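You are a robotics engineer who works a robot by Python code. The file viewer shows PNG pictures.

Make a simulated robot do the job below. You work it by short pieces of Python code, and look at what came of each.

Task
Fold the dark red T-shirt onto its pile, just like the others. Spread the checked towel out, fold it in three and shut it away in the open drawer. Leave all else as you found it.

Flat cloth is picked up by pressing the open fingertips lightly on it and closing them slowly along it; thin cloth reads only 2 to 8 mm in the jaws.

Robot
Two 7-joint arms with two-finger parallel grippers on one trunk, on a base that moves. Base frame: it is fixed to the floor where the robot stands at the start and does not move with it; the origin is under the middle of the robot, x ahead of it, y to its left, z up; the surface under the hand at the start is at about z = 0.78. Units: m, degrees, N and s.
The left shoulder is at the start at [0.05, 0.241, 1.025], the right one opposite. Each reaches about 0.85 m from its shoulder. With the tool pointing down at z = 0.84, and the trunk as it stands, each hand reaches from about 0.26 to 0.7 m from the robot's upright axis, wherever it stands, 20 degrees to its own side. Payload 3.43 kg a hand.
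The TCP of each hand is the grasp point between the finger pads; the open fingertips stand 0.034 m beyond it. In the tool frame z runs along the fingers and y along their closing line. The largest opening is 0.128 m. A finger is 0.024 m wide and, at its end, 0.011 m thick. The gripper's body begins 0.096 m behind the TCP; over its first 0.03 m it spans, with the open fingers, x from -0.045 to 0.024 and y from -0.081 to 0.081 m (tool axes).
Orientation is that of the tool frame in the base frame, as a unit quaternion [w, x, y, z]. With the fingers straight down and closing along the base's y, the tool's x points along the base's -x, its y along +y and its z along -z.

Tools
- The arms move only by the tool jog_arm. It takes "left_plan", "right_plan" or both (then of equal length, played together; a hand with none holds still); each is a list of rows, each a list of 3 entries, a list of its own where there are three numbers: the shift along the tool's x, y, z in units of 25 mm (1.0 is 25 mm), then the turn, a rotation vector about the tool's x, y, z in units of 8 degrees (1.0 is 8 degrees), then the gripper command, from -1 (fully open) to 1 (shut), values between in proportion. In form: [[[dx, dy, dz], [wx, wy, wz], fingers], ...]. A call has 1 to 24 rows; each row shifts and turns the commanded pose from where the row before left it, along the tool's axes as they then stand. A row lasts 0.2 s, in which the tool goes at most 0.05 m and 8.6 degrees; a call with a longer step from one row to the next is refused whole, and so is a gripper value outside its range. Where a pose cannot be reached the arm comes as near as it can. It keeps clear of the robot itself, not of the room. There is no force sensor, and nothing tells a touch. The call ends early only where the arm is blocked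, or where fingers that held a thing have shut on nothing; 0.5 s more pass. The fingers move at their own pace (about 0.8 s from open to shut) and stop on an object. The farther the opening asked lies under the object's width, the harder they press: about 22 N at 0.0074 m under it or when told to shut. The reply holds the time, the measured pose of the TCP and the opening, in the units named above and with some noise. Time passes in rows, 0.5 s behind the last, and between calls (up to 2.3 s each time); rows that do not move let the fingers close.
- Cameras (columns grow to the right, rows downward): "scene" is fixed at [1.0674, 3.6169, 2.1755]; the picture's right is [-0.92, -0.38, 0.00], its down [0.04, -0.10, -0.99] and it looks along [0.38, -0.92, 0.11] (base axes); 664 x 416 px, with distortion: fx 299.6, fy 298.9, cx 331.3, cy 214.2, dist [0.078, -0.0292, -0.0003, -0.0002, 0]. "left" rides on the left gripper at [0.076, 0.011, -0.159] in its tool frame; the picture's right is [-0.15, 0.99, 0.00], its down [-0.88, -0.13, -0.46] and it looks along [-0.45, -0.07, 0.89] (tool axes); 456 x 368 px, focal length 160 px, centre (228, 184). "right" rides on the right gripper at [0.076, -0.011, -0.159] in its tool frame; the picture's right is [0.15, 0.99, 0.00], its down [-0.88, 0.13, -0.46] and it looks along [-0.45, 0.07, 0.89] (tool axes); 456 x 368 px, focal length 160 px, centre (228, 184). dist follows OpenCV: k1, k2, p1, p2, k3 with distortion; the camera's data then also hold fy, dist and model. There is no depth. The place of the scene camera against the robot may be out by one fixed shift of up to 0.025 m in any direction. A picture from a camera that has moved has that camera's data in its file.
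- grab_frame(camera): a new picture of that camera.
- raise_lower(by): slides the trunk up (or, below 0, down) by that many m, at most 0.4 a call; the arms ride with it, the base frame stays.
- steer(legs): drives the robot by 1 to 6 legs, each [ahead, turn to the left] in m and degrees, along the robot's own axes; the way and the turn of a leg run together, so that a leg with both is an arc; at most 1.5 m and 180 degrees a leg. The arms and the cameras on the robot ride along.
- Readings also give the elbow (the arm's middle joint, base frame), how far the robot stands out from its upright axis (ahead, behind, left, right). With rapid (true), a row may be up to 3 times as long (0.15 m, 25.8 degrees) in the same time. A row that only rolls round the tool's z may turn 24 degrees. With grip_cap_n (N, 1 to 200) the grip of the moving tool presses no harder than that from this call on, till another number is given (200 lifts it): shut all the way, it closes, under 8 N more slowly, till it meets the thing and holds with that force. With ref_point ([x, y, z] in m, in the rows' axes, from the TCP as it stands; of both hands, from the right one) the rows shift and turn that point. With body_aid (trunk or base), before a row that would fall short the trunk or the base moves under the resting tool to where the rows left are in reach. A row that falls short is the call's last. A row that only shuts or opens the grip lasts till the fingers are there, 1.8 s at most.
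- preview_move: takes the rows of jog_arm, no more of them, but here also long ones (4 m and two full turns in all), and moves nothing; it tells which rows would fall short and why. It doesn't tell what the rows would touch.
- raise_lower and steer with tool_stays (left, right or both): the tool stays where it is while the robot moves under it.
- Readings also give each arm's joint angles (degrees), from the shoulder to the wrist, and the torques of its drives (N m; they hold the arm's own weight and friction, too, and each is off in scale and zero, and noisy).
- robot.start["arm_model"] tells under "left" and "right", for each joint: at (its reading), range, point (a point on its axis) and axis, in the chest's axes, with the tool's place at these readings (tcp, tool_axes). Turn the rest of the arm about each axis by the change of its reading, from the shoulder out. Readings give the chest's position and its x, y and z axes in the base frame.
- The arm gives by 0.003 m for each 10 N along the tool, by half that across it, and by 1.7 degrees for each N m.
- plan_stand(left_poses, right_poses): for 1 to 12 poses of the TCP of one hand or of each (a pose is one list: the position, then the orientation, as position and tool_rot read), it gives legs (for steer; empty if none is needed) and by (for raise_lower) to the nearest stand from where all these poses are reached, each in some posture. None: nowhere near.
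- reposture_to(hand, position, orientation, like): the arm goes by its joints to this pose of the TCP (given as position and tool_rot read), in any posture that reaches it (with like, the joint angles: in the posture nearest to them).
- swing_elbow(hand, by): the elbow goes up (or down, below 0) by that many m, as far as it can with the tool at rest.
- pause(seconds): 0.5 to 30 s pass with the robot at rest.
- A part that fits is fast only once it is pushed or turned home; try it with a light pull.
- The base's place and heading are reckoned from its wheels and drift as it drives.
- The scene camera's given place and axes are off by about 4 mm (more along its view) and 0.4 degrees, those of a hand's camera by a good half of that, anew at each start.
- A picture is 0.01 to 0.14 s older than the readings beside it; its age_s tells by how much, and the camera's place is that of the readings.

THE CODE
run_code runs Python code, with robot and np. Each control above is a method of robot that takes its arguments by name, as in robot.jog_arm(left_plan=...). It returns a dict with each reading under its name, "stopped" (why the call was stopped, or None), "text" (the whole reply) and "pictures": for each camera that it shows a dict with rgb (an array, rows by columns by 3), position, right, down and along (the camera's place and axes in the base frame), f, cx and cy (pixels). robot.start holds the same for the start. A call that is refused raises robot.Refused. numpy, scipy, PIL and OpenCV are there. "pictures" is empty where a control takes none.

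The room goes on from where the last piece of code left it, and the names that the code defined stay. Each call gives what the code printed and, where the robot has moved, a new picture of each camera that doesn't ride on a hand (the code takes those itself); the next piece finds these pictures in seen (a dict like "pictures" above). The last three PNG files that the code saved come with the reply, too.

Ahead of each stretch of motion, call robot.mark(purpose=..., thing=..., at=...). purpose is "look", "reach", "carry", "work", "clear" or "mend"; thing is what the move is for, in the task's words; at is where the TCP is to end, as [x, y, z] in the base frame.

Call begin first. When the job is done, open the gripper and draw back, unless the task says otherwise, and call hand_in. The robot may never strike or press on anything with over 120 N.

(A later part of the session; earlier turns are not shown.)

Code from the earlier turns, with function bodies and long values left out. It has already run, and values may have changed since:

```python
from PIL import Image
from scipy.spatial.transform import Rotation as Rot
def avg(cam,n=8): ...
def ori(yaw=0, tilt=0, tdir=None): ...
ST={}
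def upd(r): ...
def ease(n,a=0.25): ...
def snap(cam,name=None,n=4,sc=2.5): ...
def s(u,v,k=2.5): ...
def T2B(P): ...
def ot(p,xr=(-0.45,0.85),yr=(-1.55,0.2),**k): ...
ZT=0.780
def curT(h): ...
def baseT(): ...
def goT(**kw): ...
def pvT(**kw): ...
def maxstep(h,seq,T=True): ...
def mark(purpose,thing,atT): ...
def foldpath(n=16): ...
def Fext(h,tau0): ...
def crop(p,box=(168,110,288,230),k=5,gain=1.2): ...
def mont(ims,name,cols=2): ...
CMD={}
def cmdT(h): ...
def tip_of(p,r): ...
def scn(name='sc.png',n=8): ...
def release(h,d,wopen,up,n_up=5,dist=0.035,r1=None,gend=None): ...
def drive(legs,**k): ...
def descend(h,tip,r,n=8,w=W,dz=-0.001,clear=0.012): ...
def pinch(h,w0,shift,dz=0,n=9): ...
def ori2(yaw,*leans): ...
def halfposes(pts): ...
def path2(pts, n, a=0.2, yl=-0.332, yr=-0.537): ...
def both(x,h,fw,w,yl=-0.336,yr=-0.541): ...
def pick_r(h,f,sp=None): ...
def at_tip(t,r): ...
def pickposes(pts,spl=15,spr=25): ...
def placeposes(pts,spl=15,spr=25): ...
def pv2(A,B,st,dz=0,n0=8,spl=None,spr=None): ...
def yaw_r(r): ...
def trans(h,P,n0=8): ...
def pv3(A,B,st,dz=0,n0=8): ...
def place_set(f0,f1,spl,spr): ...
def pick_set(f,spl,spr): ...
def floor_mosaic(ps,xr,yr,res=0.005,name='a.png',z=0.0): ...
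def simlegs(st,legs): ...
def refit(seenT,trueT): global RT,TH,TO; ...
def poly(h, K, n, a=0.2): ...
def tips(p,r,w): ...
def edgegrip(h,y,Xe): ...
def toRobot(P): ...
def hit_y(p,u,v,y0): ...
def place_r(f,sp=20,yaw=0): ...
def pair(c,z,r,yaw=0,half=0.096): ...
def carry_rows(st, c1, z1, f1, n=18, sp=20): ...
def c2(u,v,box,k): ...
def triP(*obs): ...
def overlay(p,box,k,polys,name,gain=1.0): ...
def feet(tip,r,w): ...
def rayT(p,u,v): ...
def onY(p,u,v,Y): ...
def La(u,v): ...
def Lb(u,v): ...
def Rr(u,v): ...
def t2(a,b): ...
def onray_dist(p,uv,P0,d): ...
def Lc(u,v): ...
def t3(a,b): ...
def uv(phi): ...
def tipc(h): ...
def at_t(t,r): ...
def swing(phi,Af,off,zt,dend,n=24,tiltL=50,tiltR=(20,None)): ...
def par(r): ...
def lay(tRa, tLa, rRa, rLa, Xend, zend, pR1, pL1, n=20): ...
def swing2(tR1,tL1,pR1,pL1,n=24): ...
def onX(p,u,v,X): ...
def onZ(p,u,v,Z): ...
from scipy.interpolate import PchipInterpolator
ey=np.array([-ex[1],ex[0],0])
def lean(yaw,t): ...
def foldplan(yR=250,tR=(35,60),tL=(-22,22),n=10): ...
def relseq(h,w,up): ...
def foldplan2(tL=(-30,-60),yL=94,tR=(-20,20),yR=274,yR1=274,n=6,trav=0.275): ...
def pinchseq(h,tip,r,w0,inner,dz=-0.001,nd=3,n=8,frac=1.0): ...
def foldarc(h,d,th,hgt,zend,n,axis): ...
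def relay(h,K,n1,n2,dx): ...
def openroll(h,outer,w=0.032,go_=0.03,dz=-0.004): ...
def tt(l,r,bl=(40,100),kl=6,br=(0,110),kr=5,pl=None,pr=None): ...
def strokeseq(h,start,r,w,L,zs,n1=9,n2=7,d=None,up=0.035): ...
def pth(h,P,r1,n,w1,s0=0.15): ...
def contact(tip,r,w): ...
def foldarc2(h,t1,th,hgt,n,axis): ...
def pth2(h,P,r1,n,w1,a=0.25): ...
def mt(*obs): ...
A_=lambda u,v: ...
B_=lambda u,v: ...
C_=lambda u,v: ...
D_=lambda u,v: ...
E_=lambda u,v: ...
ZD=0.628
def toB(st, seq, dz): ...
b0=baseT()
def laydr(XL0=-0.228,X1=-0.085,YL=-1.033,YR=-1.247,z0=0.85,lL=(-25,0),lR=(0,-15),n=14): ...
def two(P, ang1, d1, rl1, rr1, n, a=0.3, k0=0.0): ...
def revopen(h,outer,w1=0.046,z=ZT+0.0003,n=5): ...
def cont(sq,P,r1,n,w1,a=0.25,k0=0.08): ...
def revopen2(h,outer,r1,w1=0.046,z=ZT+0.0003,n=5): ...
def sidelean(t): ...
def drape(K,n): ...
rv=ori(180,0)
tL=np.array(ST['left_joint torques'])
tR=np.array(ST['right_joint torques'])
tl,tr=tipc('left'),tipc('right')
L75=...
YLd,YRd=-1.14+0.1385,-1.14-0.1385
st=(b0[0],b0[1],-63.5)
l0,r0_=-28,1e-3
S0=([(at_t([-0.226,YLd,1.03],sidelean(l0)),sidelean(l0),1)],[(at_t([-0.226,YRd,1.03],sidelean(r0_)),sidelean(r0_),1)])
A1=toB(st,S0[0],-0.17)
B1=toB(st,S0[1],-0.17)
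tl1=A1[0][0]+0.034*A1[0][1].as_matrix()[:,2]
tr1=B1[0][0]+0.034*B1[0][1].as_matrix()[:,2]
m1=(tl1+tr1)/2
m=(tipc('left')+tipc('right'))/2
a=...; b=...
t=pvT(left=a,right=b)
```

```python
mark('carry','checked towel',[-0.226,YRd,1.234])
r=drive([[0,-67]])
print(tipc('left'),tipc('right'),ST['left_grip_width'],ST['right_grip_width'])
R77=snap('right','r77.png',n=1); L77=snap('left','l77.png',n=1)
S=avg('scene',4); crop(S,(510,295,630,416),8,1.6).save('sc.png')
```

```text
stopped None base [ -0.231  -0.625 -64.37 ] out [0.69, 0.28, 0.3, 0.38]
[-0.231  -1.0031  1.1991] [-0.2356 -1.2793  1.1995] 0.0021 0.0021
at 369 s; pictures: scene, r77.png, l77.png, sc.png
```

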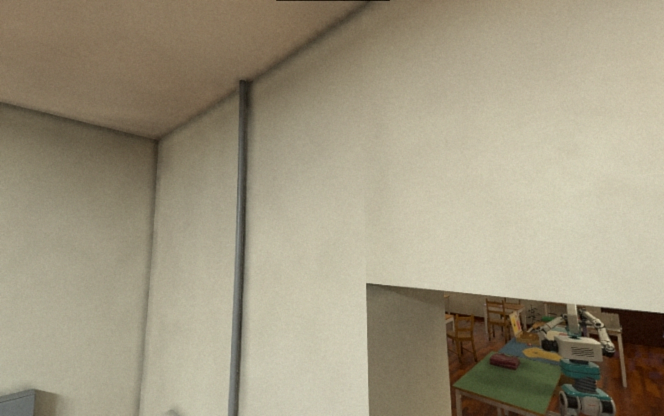

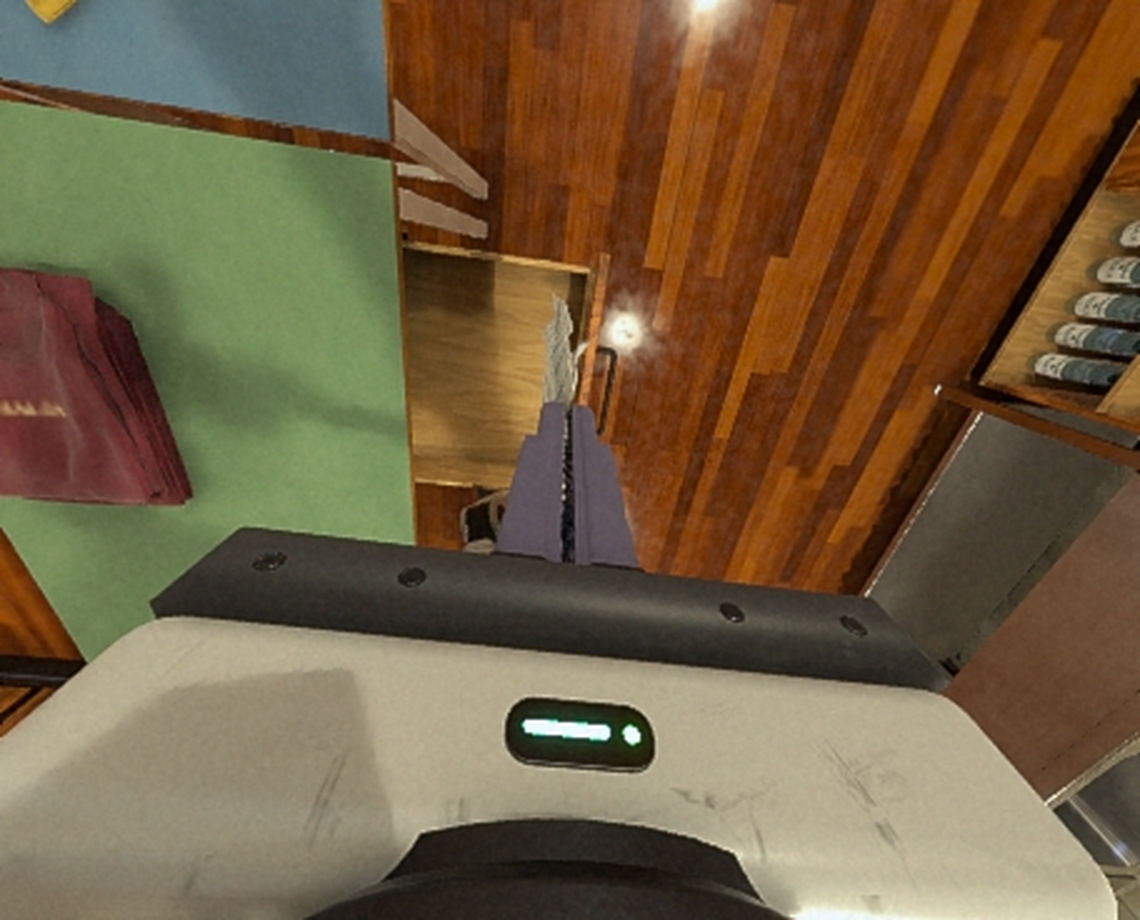

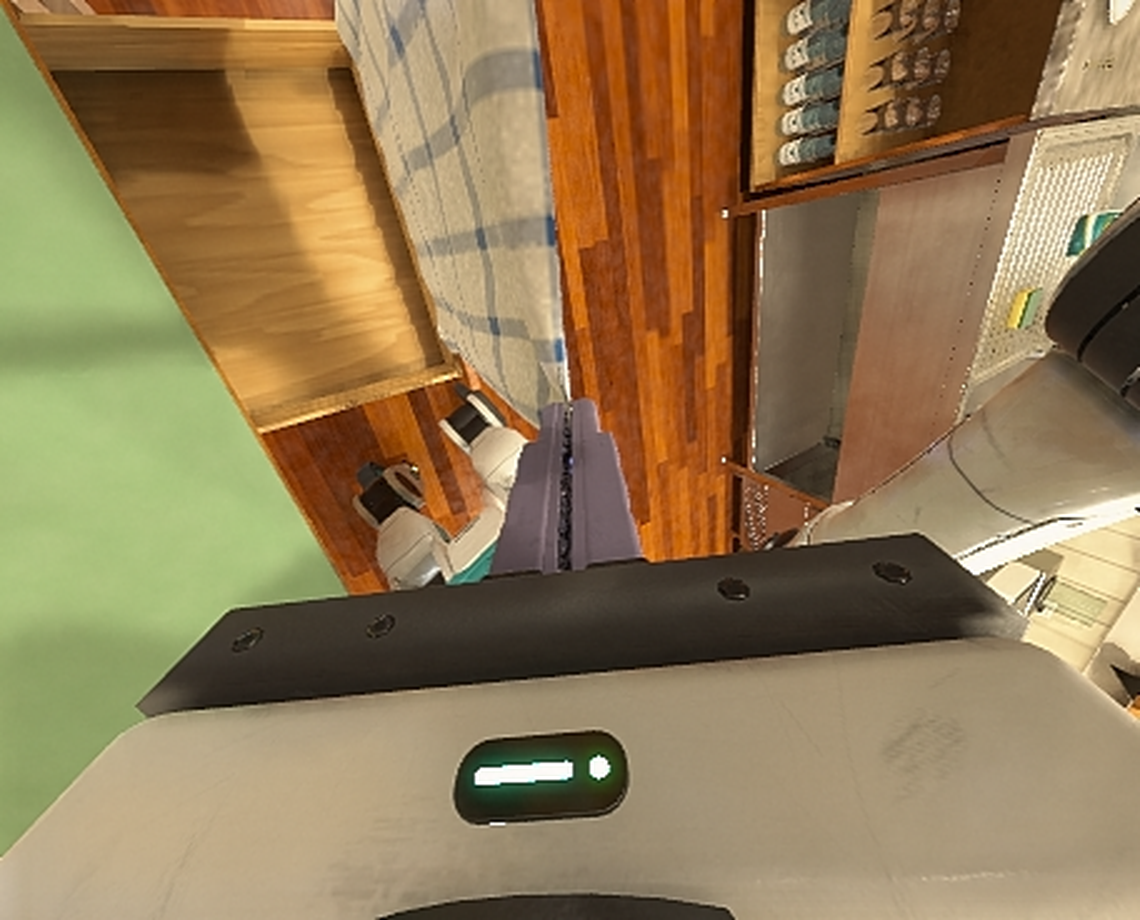

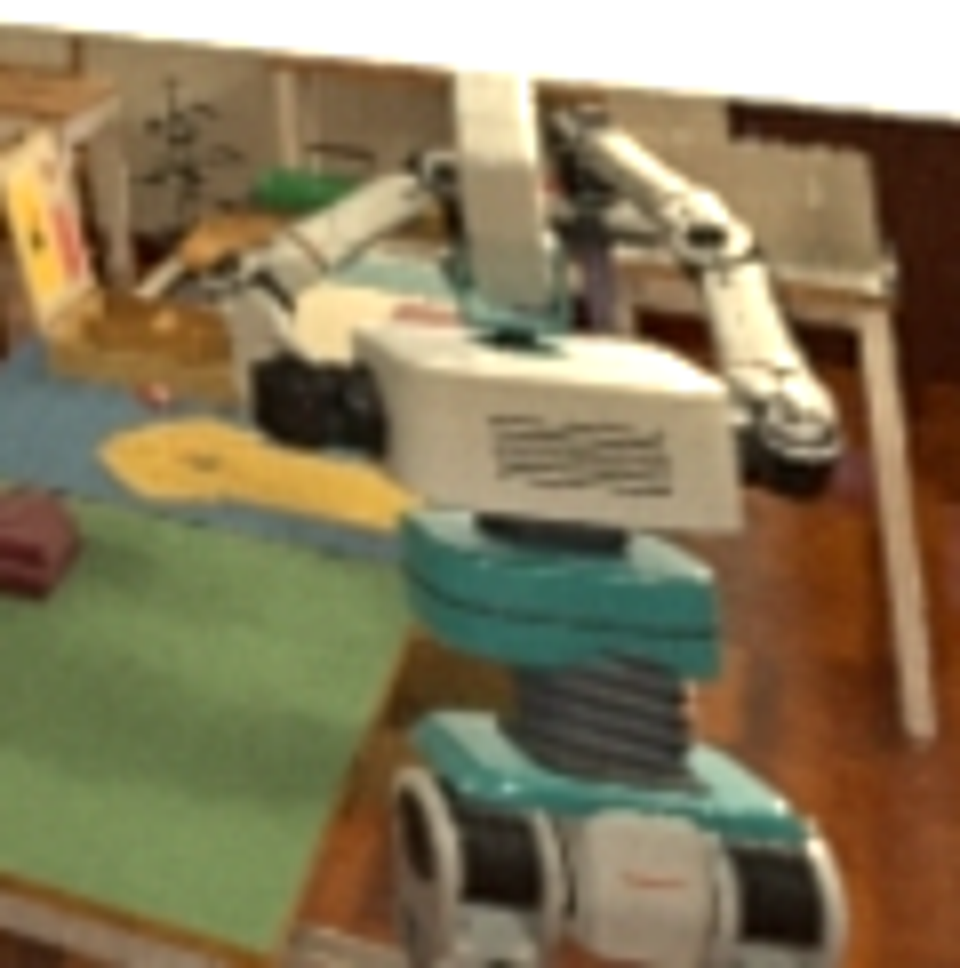

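```python
import inspect
R78=snap('right','R78.png'); L78=snap('left','L78.png')
draw=[([(-0.268,-0.945,0.718),(0,-0.945,0.718),(0,-1.335,0.718),(-0.268,-1.335,0.718)],'lime'),([(-0.268,-0.945,ZD),(0,-0.945,ZD),(0,-1.335,ZD),(-0.268,-1.335,ZD)],'cyan'),([(-0.28,-0.917,0.75),(-0.298,-0.917,0.75),(-0.298,-1.36,0.75),(-0.28,-1.36,0.75)],'red'),([(0,-0.6,0.78),(0,-1.6,0.78)],'yellow')]
a=overlay(R78,(0,0,456,368),3,draw,'oR.png'); b=overlay(L78,(0,0,456,368),3,draw,'oL.png')
S78=scn()
print(ZD,ZT,baseT(),curT('left'),curT('right'),tipc('left'),tipc('right'))
```

```text
0.628 0.78 (np.float64(-0.2308827055924263), np.float64(-0.6253300325357712), -64.37012052733557) (array([-0.215 , -1.0034,  1.2291]), Rotation.from_matrix(array([[-0.0164, -0.882 , -0.4709],
                            [-0.9999,  0.0143,  0.008 ],
                            [-0.0003,  0.4709, -0.8822]]))) (array([-0.2355, -1.2794,  1.2335]), Rotation.from_matrix(array([[-0.0099, -0.9999, -0.0032],
                            [-0.9999,  0.0099,  0.0023],
                            [-0.0023,  0.0033, -1.    ]]))) [-0.231  -1.0031  1.1991] [-0.2356 -1.2793  1.1995]
at 369 s; pictures: oR.png, oL.png, sc.png
```

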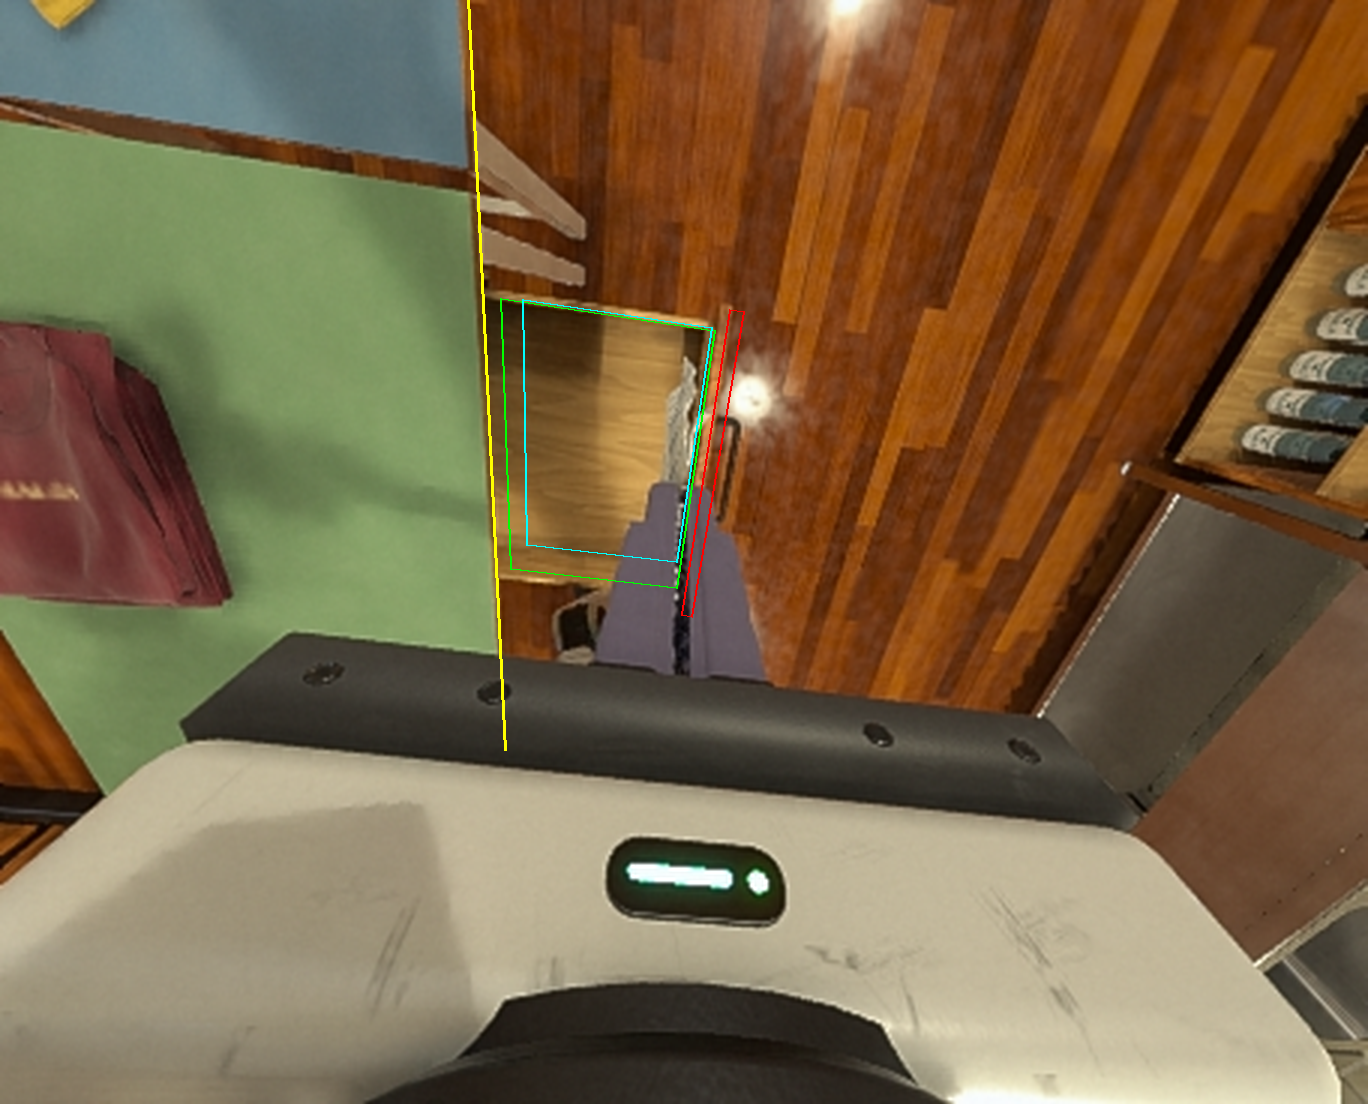

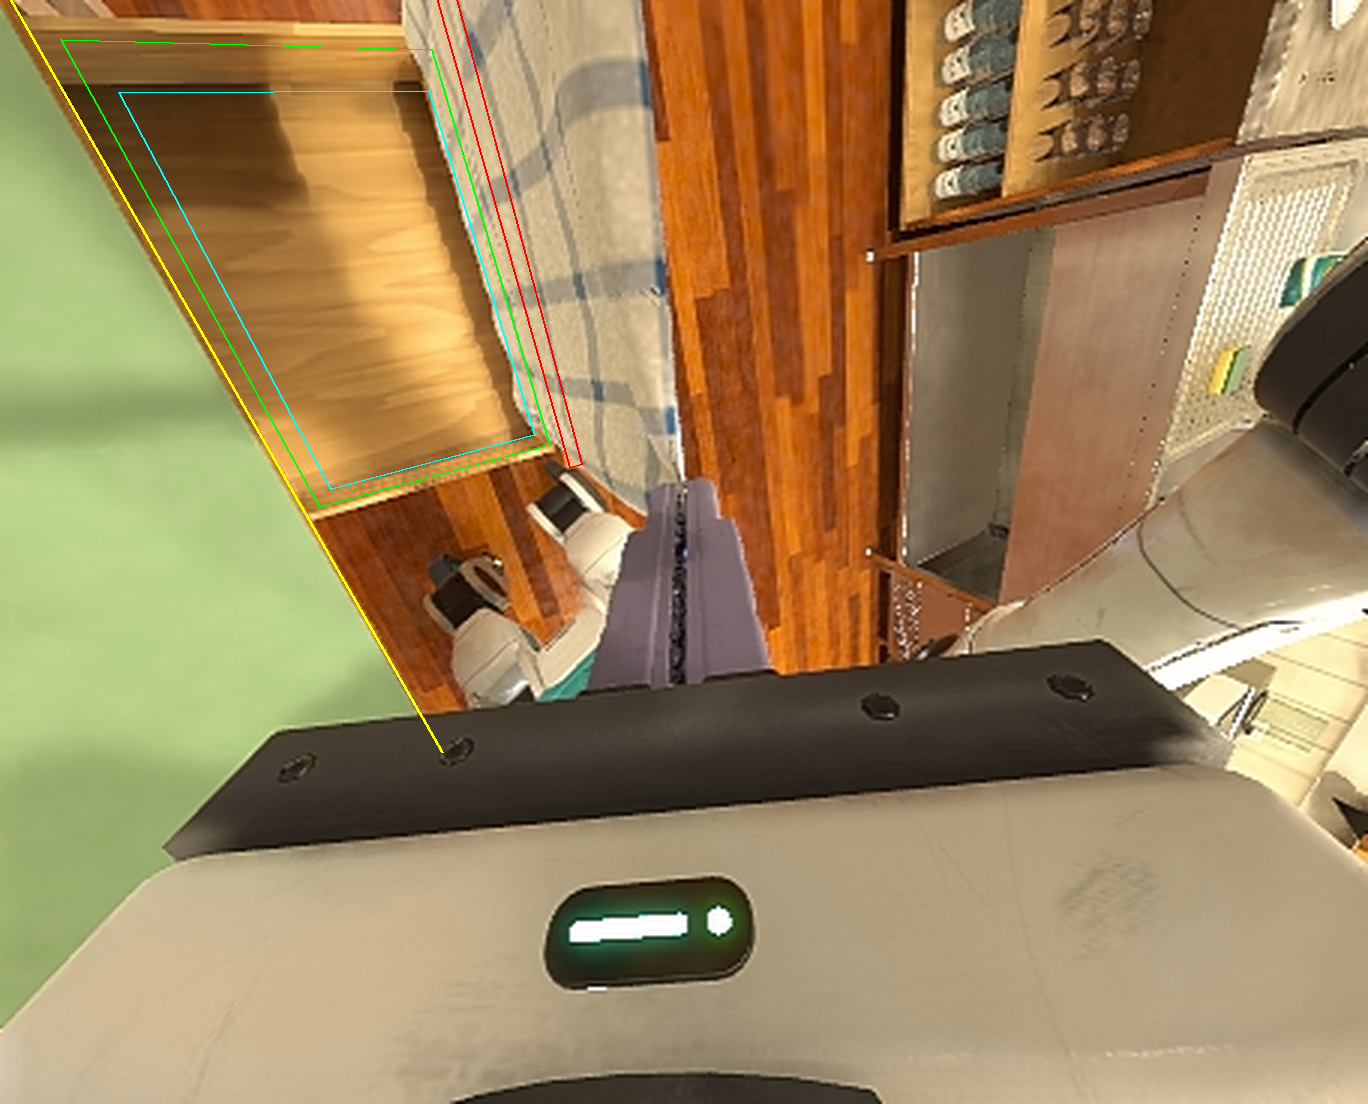

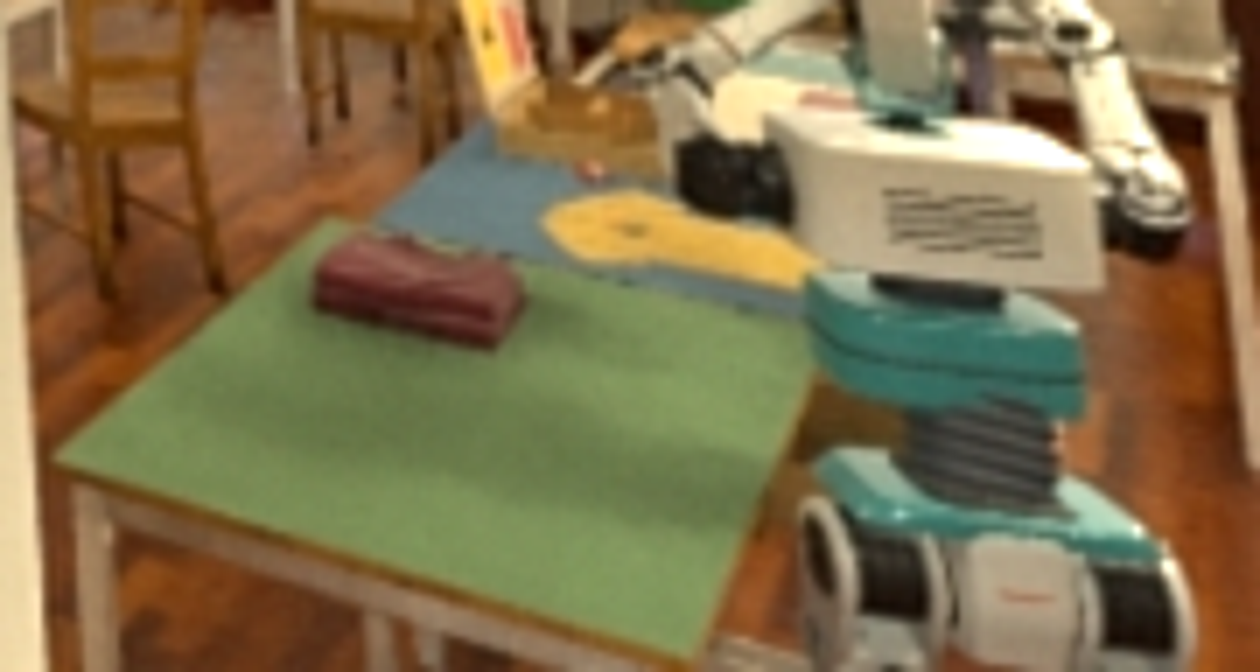

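```python
R78=avg('right',10); L78=avg('left',10)
crop(R78,(150,85,260,215),9,1.3).save('a.png')
crop(L78,(0,0,230,185),5,1.2).save('b.png')
```

```text
at 369 s; pictures: a.png, b.png
```

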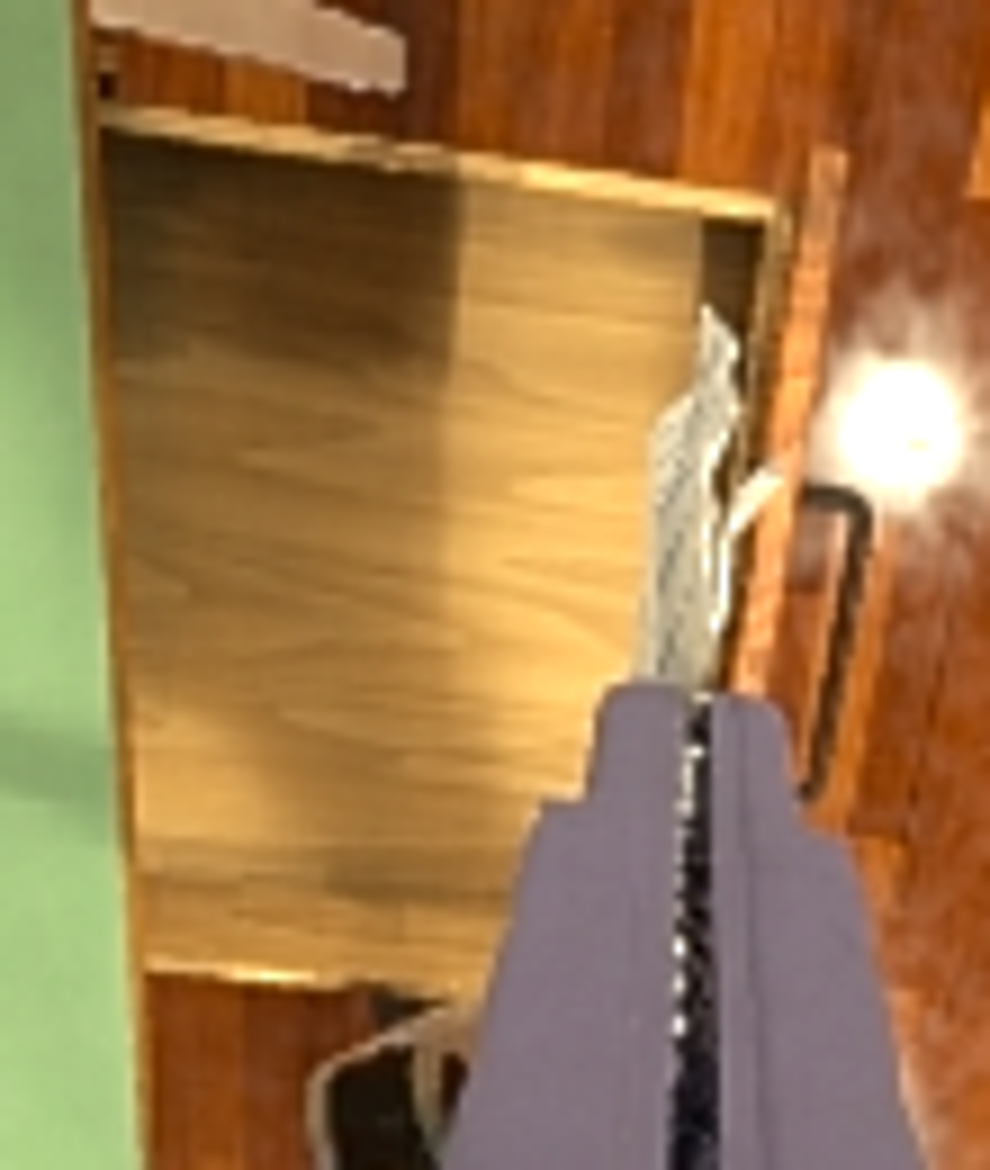

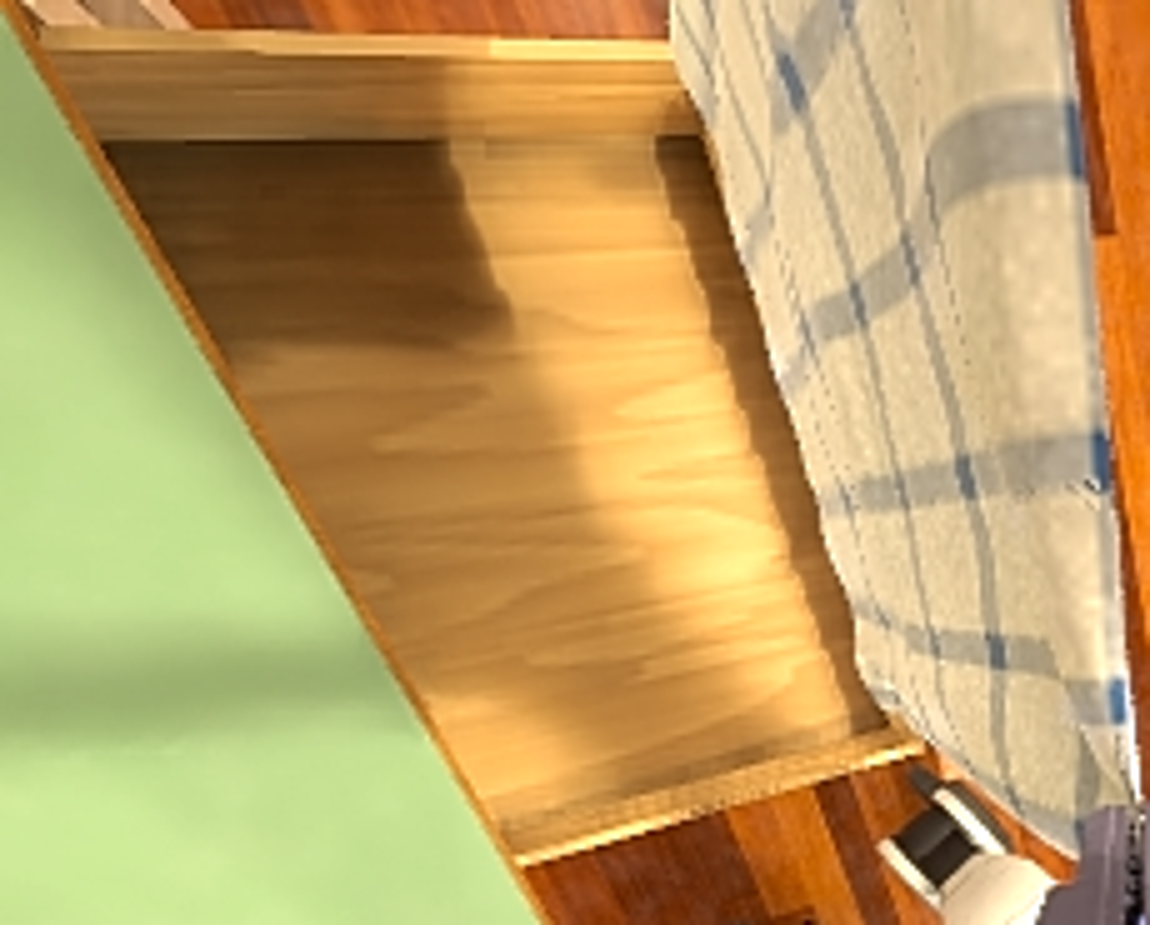

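```python
def ra(u,v): return (u+0.5)/9-0.5+150,(v+0.5)/9-0.5+85
def lb(u,v): return (u+0.5)/5-0.5,(v+0.5)/5-0.5
def plane(p,a,b):
    o,d1=rayT(p,*a); _,d2=rayT(p,*b); n=np.cross(d1,d2); n/=np.linalg.norm(n); return n,n@o
def line2(P1,P2,Xs=(-0.05,-0.2)):
    out=[]
    for X in Xs:
        A=np.array([P1[0],P2[0],[1,0,0]]); out.append(np.linalg.solve(A,[P1[1],P2[1],X]))
    return np.round(out,4)
print('far top inner',line2(plane(R78,ra(105,136),ra(760,222)),plane(L78,lb(55,50),lb(670,60))))
print('far top outer',line2(plane(R78,ra(105,105),ra(770,197)),plane(L78,lb(45,27),lb(670,40))))
print('near floor',line2(plane(R78,ra(140,868),ra(490,905)),plane(L78,lb(505,824),lb(850,727))))
print('near top outer',line2(plane(R78,ra(148,975),ra(440,997)),plane(L78,lb(520,866),lb(920,752))))
for z in (0.61,0.62,0.63,0.64): print(z,onZ(L78,*lb(105,142),z),onZ(L78,*lb(690,136),z),onZ(R78,*ra(140,868),z),onZ(R78,*ra(490,905),z))
print('front',[np.round(onZ(R78,*ra(*q),z),3) for q,z in [((760,222),.718),((815,150),.75),((848,152),.75),((735,690),.75),((765,690),.75),((865,510),.68),((812,790),.68)]])
print('table',[np.round(onZ(R78,*ra(*q),.78),3) for q in [(68,5),(88,5),(132,1150),(152,1150)]],[np.round(onZ(L78,*lb(*q),.78),3) for q in [(2,10),(20,5),(535,915),(552,915)]])
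```

```text
far top inner [[-0.05   -1.3316  0.7416]
 [-0.2    -1.3341  0.7403]]
far top outer [[-0.05   -1.3422  0.7338]
 [-0.2    -1.344   0.7353]]
near floor [[-0.05   -0.9532  0.6516]
 [-0.2    -0.9568  0.6541]]
near top outer [[-0.05   -0.9394  0.7392]
 [-0.2    -0.937   0.7243]]
0.61 [ 0.0409 -1.346   0.61  ] [-0.2587 -1.3489  0.61  ] [ 0.0605 -0.9291  0.61  ] [-0.1513 -0.9322  0.61  ]
0.62 [ 0.0384 -1.3425  0.62  ] [-0.2573 -1.3455  0.62  ] [ 0.0569 -0.9345  0.62  ] [-0.1523 -0.9376  0.62  ]
0.63 [ 0.0359 -1.3391  0.63  ] [-0.2559 -1.342   0.63  ] [ 0.0532 -0.94    0.63  ] [-0.1532 -0.943   0.63  ]
0.64 [ 0.0334 -1.3356  0.64  ] [-0.2545 -1.3385  0.64  ] [ 0.0496 -0.9455  0.64  ] [-0.1542 -0.9485  0.64  ]
front [array([-0.253, -1.334,  0.718]), array([-0.27 , -1.364,  0.75 ]), array([-0.283, -1.365,  0.75 ]), array([-0.271, -1.137,  0.75 ]), array([-0.285, -1.139,  0.75 ]), array([-0.325, -1.213,  0.68 ]), array([-0.325, -1.063,  0.68 ])]
table [array([ 0.009, -1.373,  0.78 ]), array([ 0.002, -1.374,  0.78 ]), array([ 0.01 , -0.853,  0.78 ]), array([-0.001, -0.855,  0.78 ])] [array([ 0.006, -1.327,  0.78 ]), array([ 0.   , -1.329,  0.78 ]), array([ 0.004, -0.916,  0.78 ]), array([-0.004, -0.913,  0.78 ])]
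at 369 s; pictures: none, as the robot has not moved
```

```python
for q in [(705,305),(740,350),(742,410),(655,435),(645,670),(720,480),(728,600)]:
    print(q,np.round(onZ(R78,*ra(*q),0.89),3))
for q in [(670,60),(760,330),(820,500),(855,600),(858,670),(900,725)]:
    print(q,np.round(onZ(L78,*lb(*q),0.89),3))
print(YLd,YRd)
```

```text
(705, 305) [-0.232 -1.313  0.89 ]
(740, 350) [-0.246 -1.301  0.89 ]
(742, 410) [-0.249 -1.283  0.89 ]
(655, 435) [-0.221 -1.271  0.89 ]
(645, 670) [-0.227 -1.188  0.89 ]
(720, 480) [-0.245 -1.259  0.89 ]
(728, 600) [-0.254 -1.218  0.89 ]
(670, 60) [-0.221 -1.275  0.89 ]
(760, 330) [-0.223 -1.182  0.89 ]
(820, 500) [-0.226 -1.111  0.89 ]
(855, 600) [-0.228 -1.062  0.89 ]
(858, 670) [-0.219 -1.027  0.89 ]
(900, 725) [-0.232 -0.992  0.89 ]
-1.0014999999999998 -1.2785
at 369 s; pictures: none, as the robot has not moved
```

```python
mark('carry','checked towel',curT('right')[0]-[0,0,0.17])
r=upd(robot.raise_lower(by=-0.17)); CMD.clear(); print(r['stopped'],tipc('left'),tipc('right'),ST['left_grip_width'],ST['right_grip_width'])
R79=snap('right','R79.png',8); L79=snap('left','L79.png',8)
```

```text
None [-0.2314 -1.003   1.0298] [-0.2364 -1.279   1.0303] 0.0021 0.0021
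at 372 s; pictures: scene, R79.png, L79.png
```

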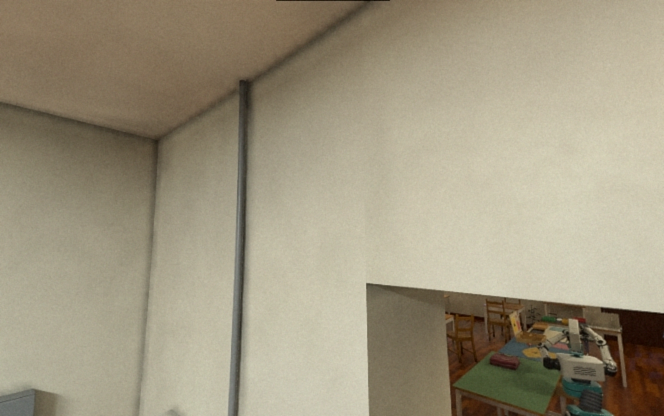

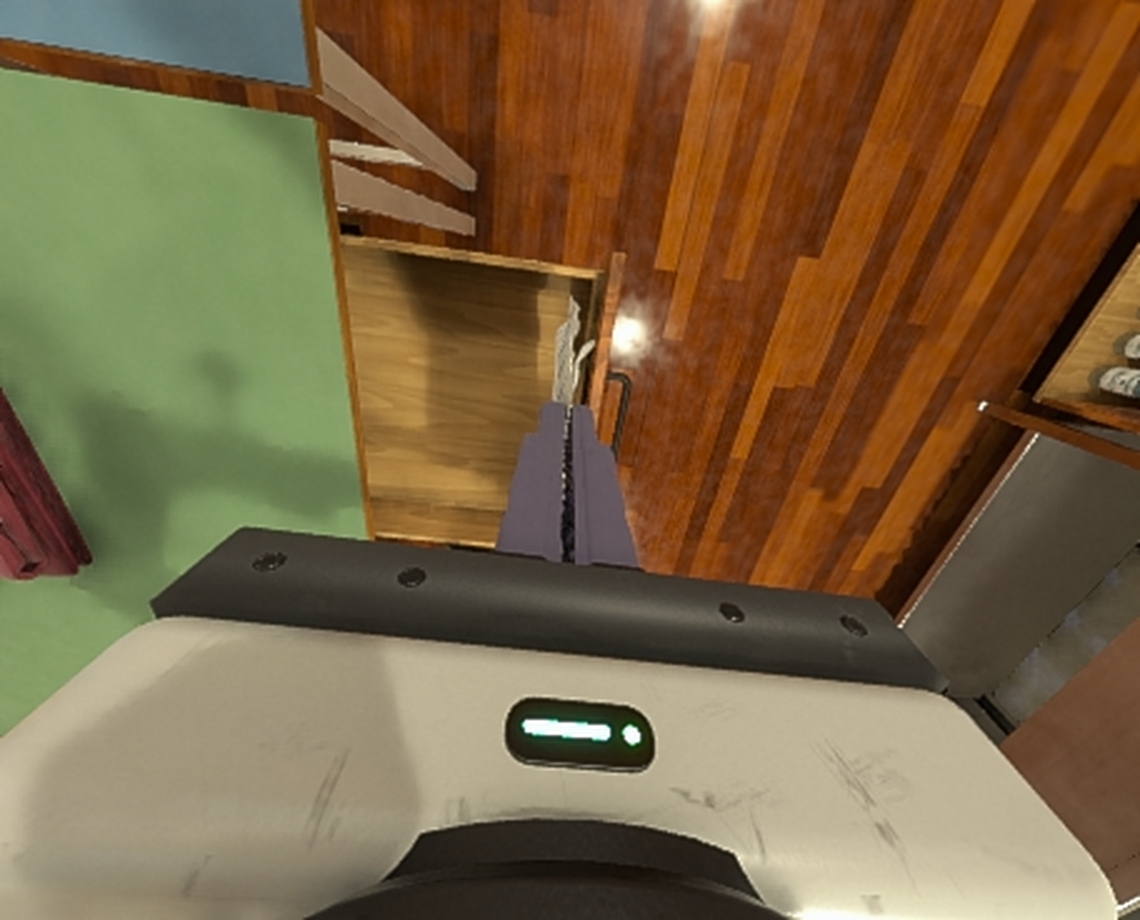

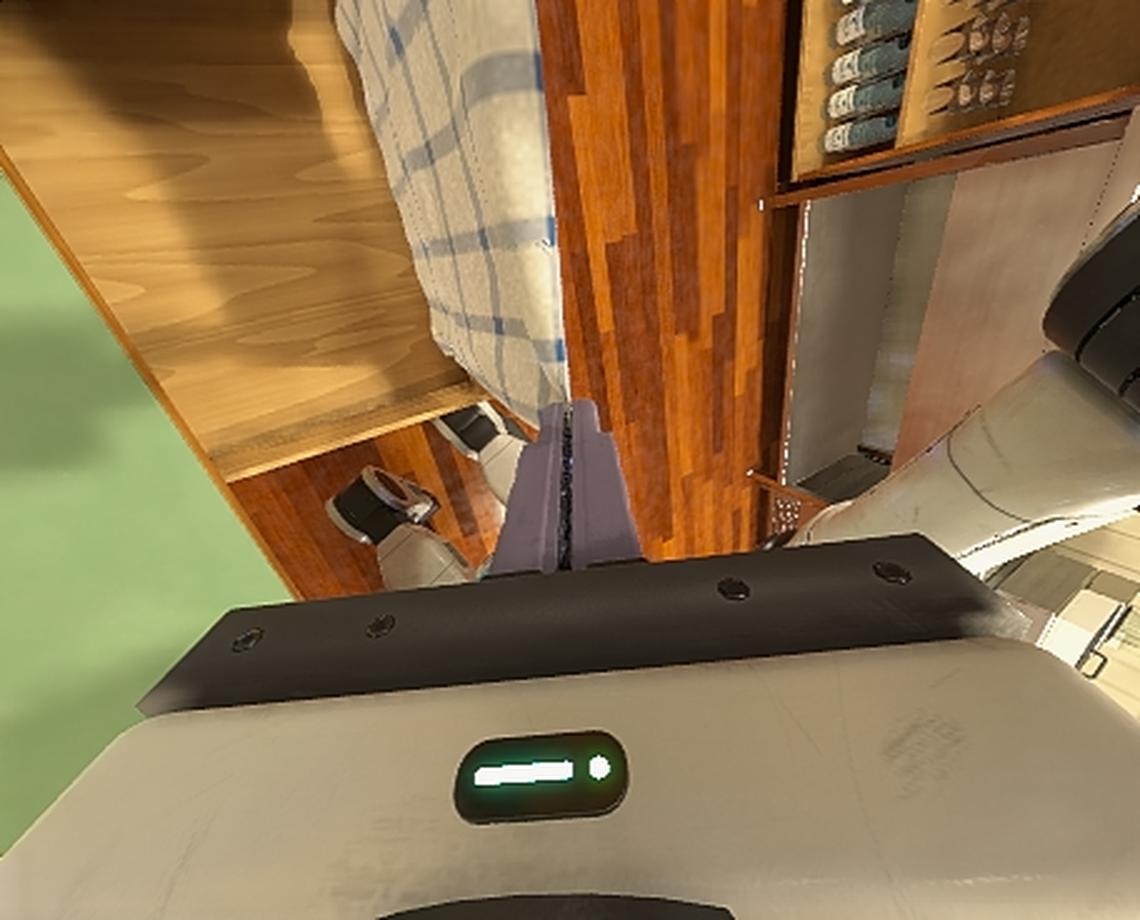

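```python
import cv2
from scipy.ndimage import gaussian_filter, map_coordinates
def proj(p,P):
    v=T2B(P.reshape(-1,3))-np.array(p['position']); zc=v@np.array(p['along'])
    return (p['cx']+p['f']*(v@np.array(p['right']))/zc).reshape(P.shape[:-1]),(p['cy']+p['f']*(v@np.array(p['down']))/zc).reshape(P.shape[:-1])
def patch(p,z,xr=(-0.17,-0.02),yr=(-1.22,-1.0),res=0.002):
    X,Y=np.meshgrid(np.arange(*xr,res),np.arange(*yr,res)); P=np.stack([X,Y,np.full_like(X,z)],-1)
    u,v=proj(p,P); g=np.log(p['rgb'].astype(float)[...,:2].mean(-1)+5); I=map_coordinates(g,[v,u],order=1)
    I=gaussian_filter(I,(1,3)); d=np.gradient(I,axis=0); d=d-gaussian_filter(d,(5,5)); return np.clip(d,-0.015,0.015)
R79=avg('right',12); L79=avg('left',12)
for nm,a,b in [('L78-L79',L78,L79),('R79-L79',R79,L79),('R78-L78',R78,L78),('R78-R79',R78,R79),('R78-L79',R78,L79),('R79-L78',R79,L78)]:
    zs=np.arange(0.58,0.69,0.002); c=[]
    for z in zs:
        A=patch(a,z);B=patch(b,z); c.append(np.corrcoef(A.ravel(),B.ravel())[0,1])
    i=np.argmax(c); print(nm,round(zs[i],3),round(c[i],2))
def s25(u,v): return s(u,v)
print('near top outer',line2(plane(R79,s(372,540),s(495,548)),plane(L79,s(230,483),s(478,402))))
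```

```text
L78-L79 0.644 0.89
R79-L79 0.642 0.87
R78-L78 0.646 0.95
R78-R79 0.624 0.93
R78-L79 0.646 0.84
R79-L78 0.642 0.93
near top outer [[-0.05   -0.9399  0.7409]
 [-0.2    -0.9397  0.7316]]
at 372 s; pictures: none, as the robot has not moved
```

```python
ZD=0.640; YLd,YRd=-1.135+0.138,-1.135-0.138
def drape2(K,n,a=0.25,fb=0.3):
    K=np.array(K); d=np.r_[0,np.cumsum(np.linalg.norm(np.diff(K[:,:2],axis=0),axis=1))]; f=PchipInterpolator(d/d[-1],K); A=[];B=[]
    oL=tipc('left')-[K[0,0],YLd,K[0,1]]; oR=tipc('right')-[K[0,0],YRd,K[0,1]]
    qL=cmdT('left')[1]*sidelean(K[0,2]+1e-3).inv(); qR=cmdT('right')[1]*sidelean(K[0,3]+1e-3).inv()
    for s_ in ease(n,a):
        x,z_,l,r=f(s_); k=1-min(1,s_/fb)
        rl=Rot.from_rotvec(qL.as_rotvec()*k)*sidelean(l+1e-3); rr=Rot.from_rotvec(qR.as_rotvec()*k)*sidelean(r+1e-3)
        A.append((at_t(np.array([x,YLd,z_])+oL*k,rl),rl,1)); B.append((at_t(np.array([x,YRd,z_])+oR*k,rr),rr,1))
    return A,B
K1=[(-0.234,1.03,-28,0),(-0.217,ZD+0.312,-28,0),(-0.149,ZD+0.263,-12,8),(-0.040,ZD+0.152,0,22)]
A,B=drape2(K1,24,0.2)
print(pvT(left=A,right=B)); print(np.round([tip_of(*a[:2]) for a in B],3) if 'tip_of' in globals() else '')
```

```text
every row is in reach
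[[-0.236 -1.279  1.026]
 [-0.236 -1.278  1.017]
 [-0.234 -1.278  1.006]
 [-0.231 -1.277  0.991]
 [-0.227 -1.276  0.976]
 [-0.222 -1.275  0.963]
 [-0.217 -1.274  0.951]
 [-0.208 -1.273  0.94 ]
 [-0.195 -1.273  0.931]
 [-0.181 -1.273  0.923]
 [-0.166 -1.273  0.914]
 [-0.152 -1.273  0.905]
 [-0.14  -1.273  0.896]
 [-0.129 -1.273  0.885]
 [-0.117 -1.273  0.875]
 [-0.106 -1.273  0.864]
 [-0.095 -1.273  0.853]
 [-0.084 -1.273  0.842]
 [-0.073 -1.273  0.831]
 [-0.063 -1.273  0.819]
 [-0.054 -1.273  0.809]
 [-0.047 -1.273  0.801]
 [-0.042 -1.273  0.795]
 [-0.04  -1.273  0.792]]
at 372 s; pictures: scene
```

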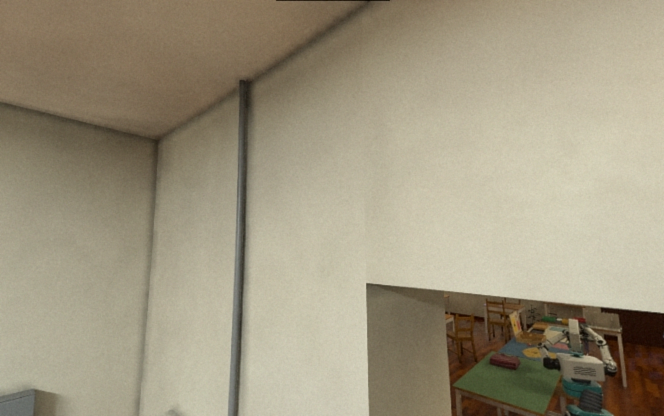

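```python
mark('work','checked towel',B[-1][0])
goT(left=A,right=B)
R80=snap('right','R80.png',8); L80=snap('left','L80.png',8)
```

```text
left err mm [-0.9  0.3 -0.2] deg 0.3 w 0.0021 q [87.3, 15.3, -83.0, 97.1, -92.1, 96.7, 55.9]
right err mm [ 0.   0.1 -1. ] deg 0.2 w 0.0021 q [99.0, 16.8, -113.3, 46.8, -54.7, 64.3, 47.8]
  T left [-0.041  -0.997   0.8258] tau [13.82, -0.31, 5.82, 0.36, -0.15, 0.05, 0.11] elbow [ 0.1946 -0.8136  1.028 ]
  T right [-0.0527 -1.2729  0.8225] tau [18.43, 0.26, 3.82, -2.15, 0.33, -0.4, -0.04] elbow [-0.3648 -1.0743  1.08  ]
at 378 s; pictures: scene, R80.png, L80.png
```

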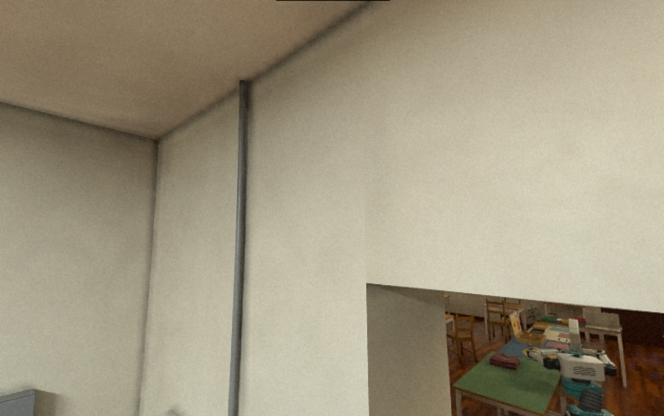

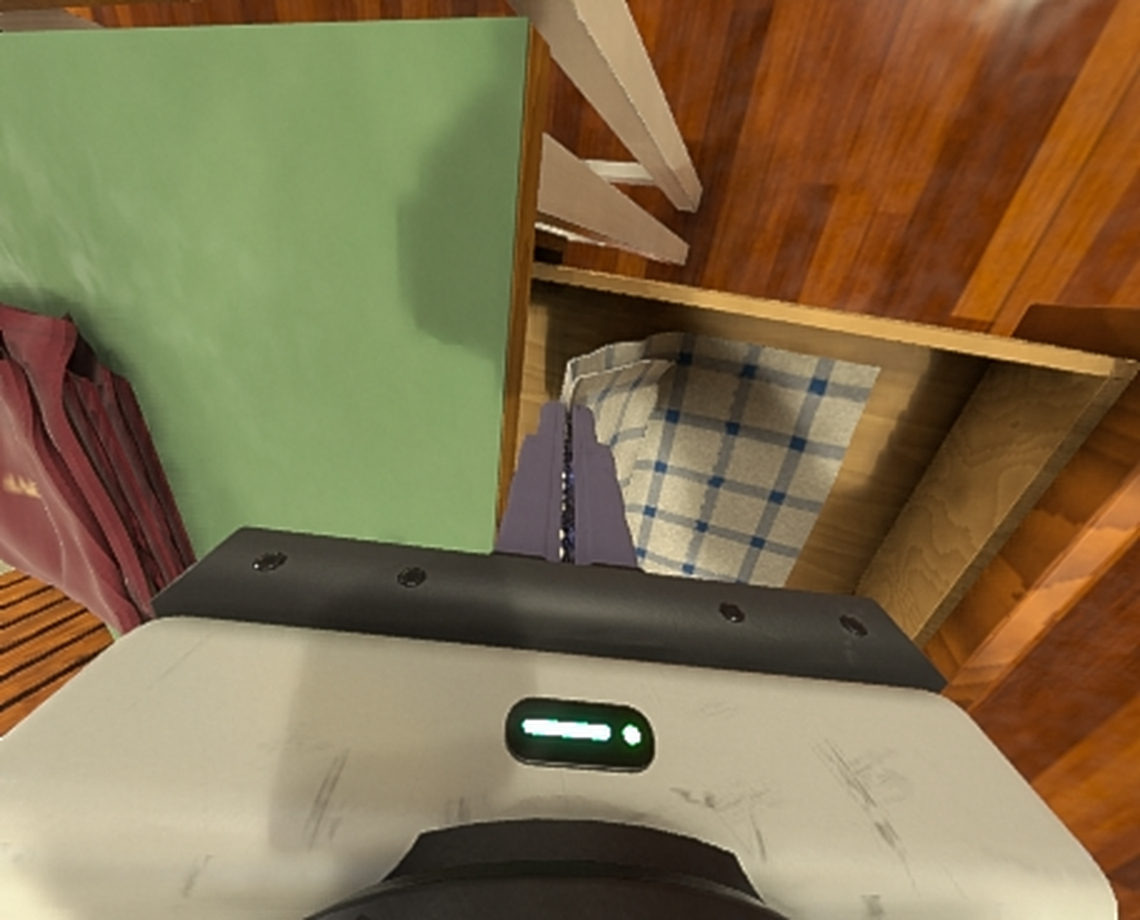

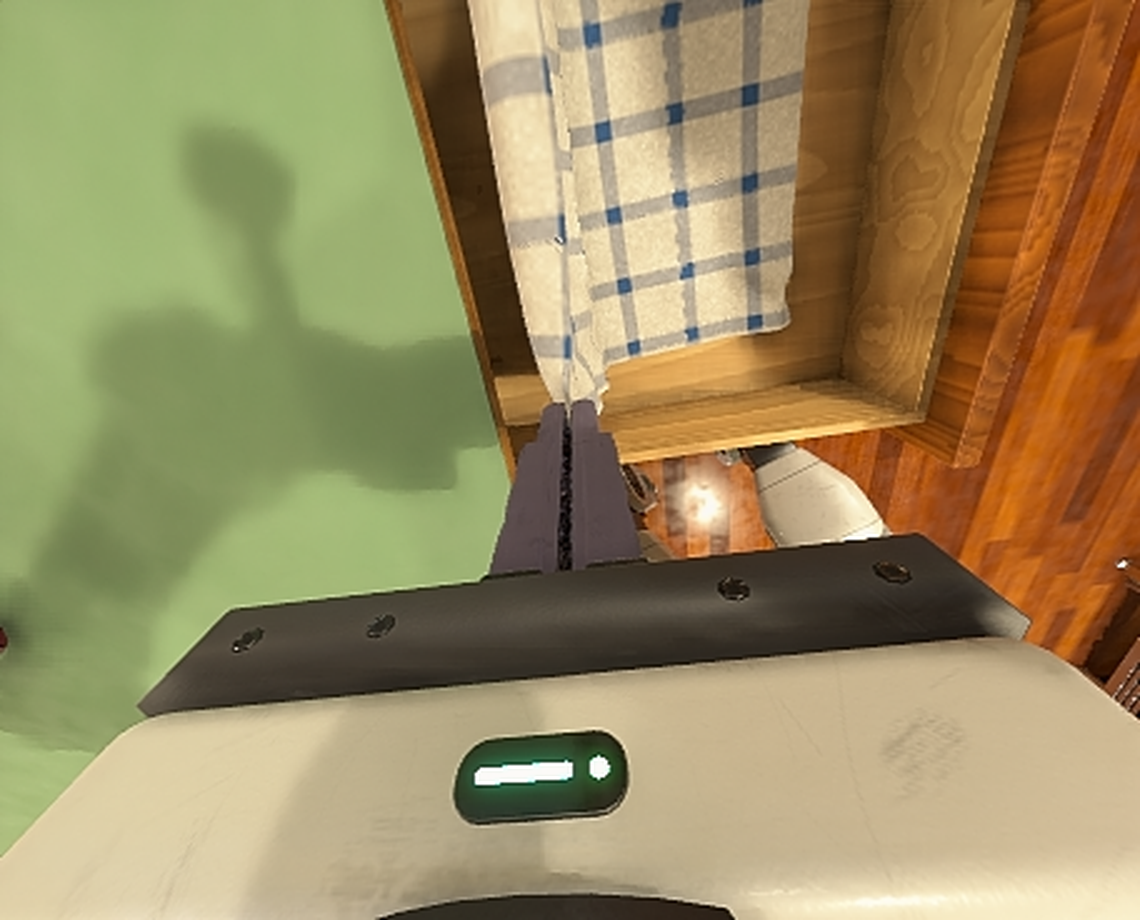

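```python
R80=avg('right',10); L80=avg('left',10)
a=ot(R80,(-0.30,0.05),(-1.38,-0.9),z=ZD+0.002,res=0.0005,grid=0.05,name='a.png'); b=ot(L80,(-0.30,0.05),(-1.38,-0.9),z=ZD+0.002,res=0.0005,grid=0.05,name='b.png')
mont([crop(R80,(210,120,330,240),7),crop(L80,(190,70,310,190),7,1.0)],'c.png')
```

```text
Traceback (most recent call last):
  File "code165", line 2, in <module>
    a=ot(R80,(-0.30,0.05),(-1.38,-0.9),z=ZD+0.002,res=0.0005,grid=0.05,name='a.png'); b=ot(L80,(-0.30,0.05),(-1.38,-0.9),z=ZD+0.002,res=0.0005,grid=0.05,name='b.png')
  File "code8", line 9, in ot
    def ot(p,xr=(-0.45,0.85),yr=(-1.55,0.2),**k): return ortho(tcam(p),xr,yr,**k)
                                                         ~~~~~^^^^^^^^^^^^^^^^^^^
  File "code2", line 25, in ortho
    uv=proj(p,np.stack([X,Y,np.full_like(X,z)],-1)).astype(np.float32)
       ^^^^^^^^^^^^^^^^^^^^^^^^^^^^^^^^^^^^^^^^^^^^^^^^^^^
AttributeError: 'tuple' object has no attribute 'astype'
at 378 s; pictures: none, as the robot has not moved
```

```python
projT=proj
def proj(p,P):
    P=np.asarray(P,float); v=P-np.array(p['position']); zc=v@np.array(p['along'])
    x=(v@np.array(p['right']))/zc; y=(v@np.array(p['down']))/zc
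    if p.get('dist') is not None:
        k1,k2,p1,p2,k3=p['dist']; r2=x*x+y*y; g=1+k1*r2+k2*r2*r2+k3*r2**3
        x,y=x*g+2*p1*x*y+p2*(r2+2*x*x),y*g+p1*(r2+2*y*y)+2*p2*x*y
    uv=np.stack([p['cx']+p['f']*x,p['cy']+p.get('fy',p['f'])*y],-1)
    return np.where((zc>0)[...,None],uv,-1e4)
a=ot(R80,(-0.30,0.05),(-1.38,-0.9),z=ZD+0.002,res=0.0005,grid=0.05,name='a.png'); b=ot(L80,(-0.30,0.05),(-1.38,-0.9),z=ZD+0.002,res=0.0005,grid=0.05,name='b.png')
mont([crop(R80,(210,120,330,240),7),crop(L80,(190,70,310,190),7,1.0)],'c.png')
```

```text
at 378 s; pictures: a.png, b.png, c.png
```

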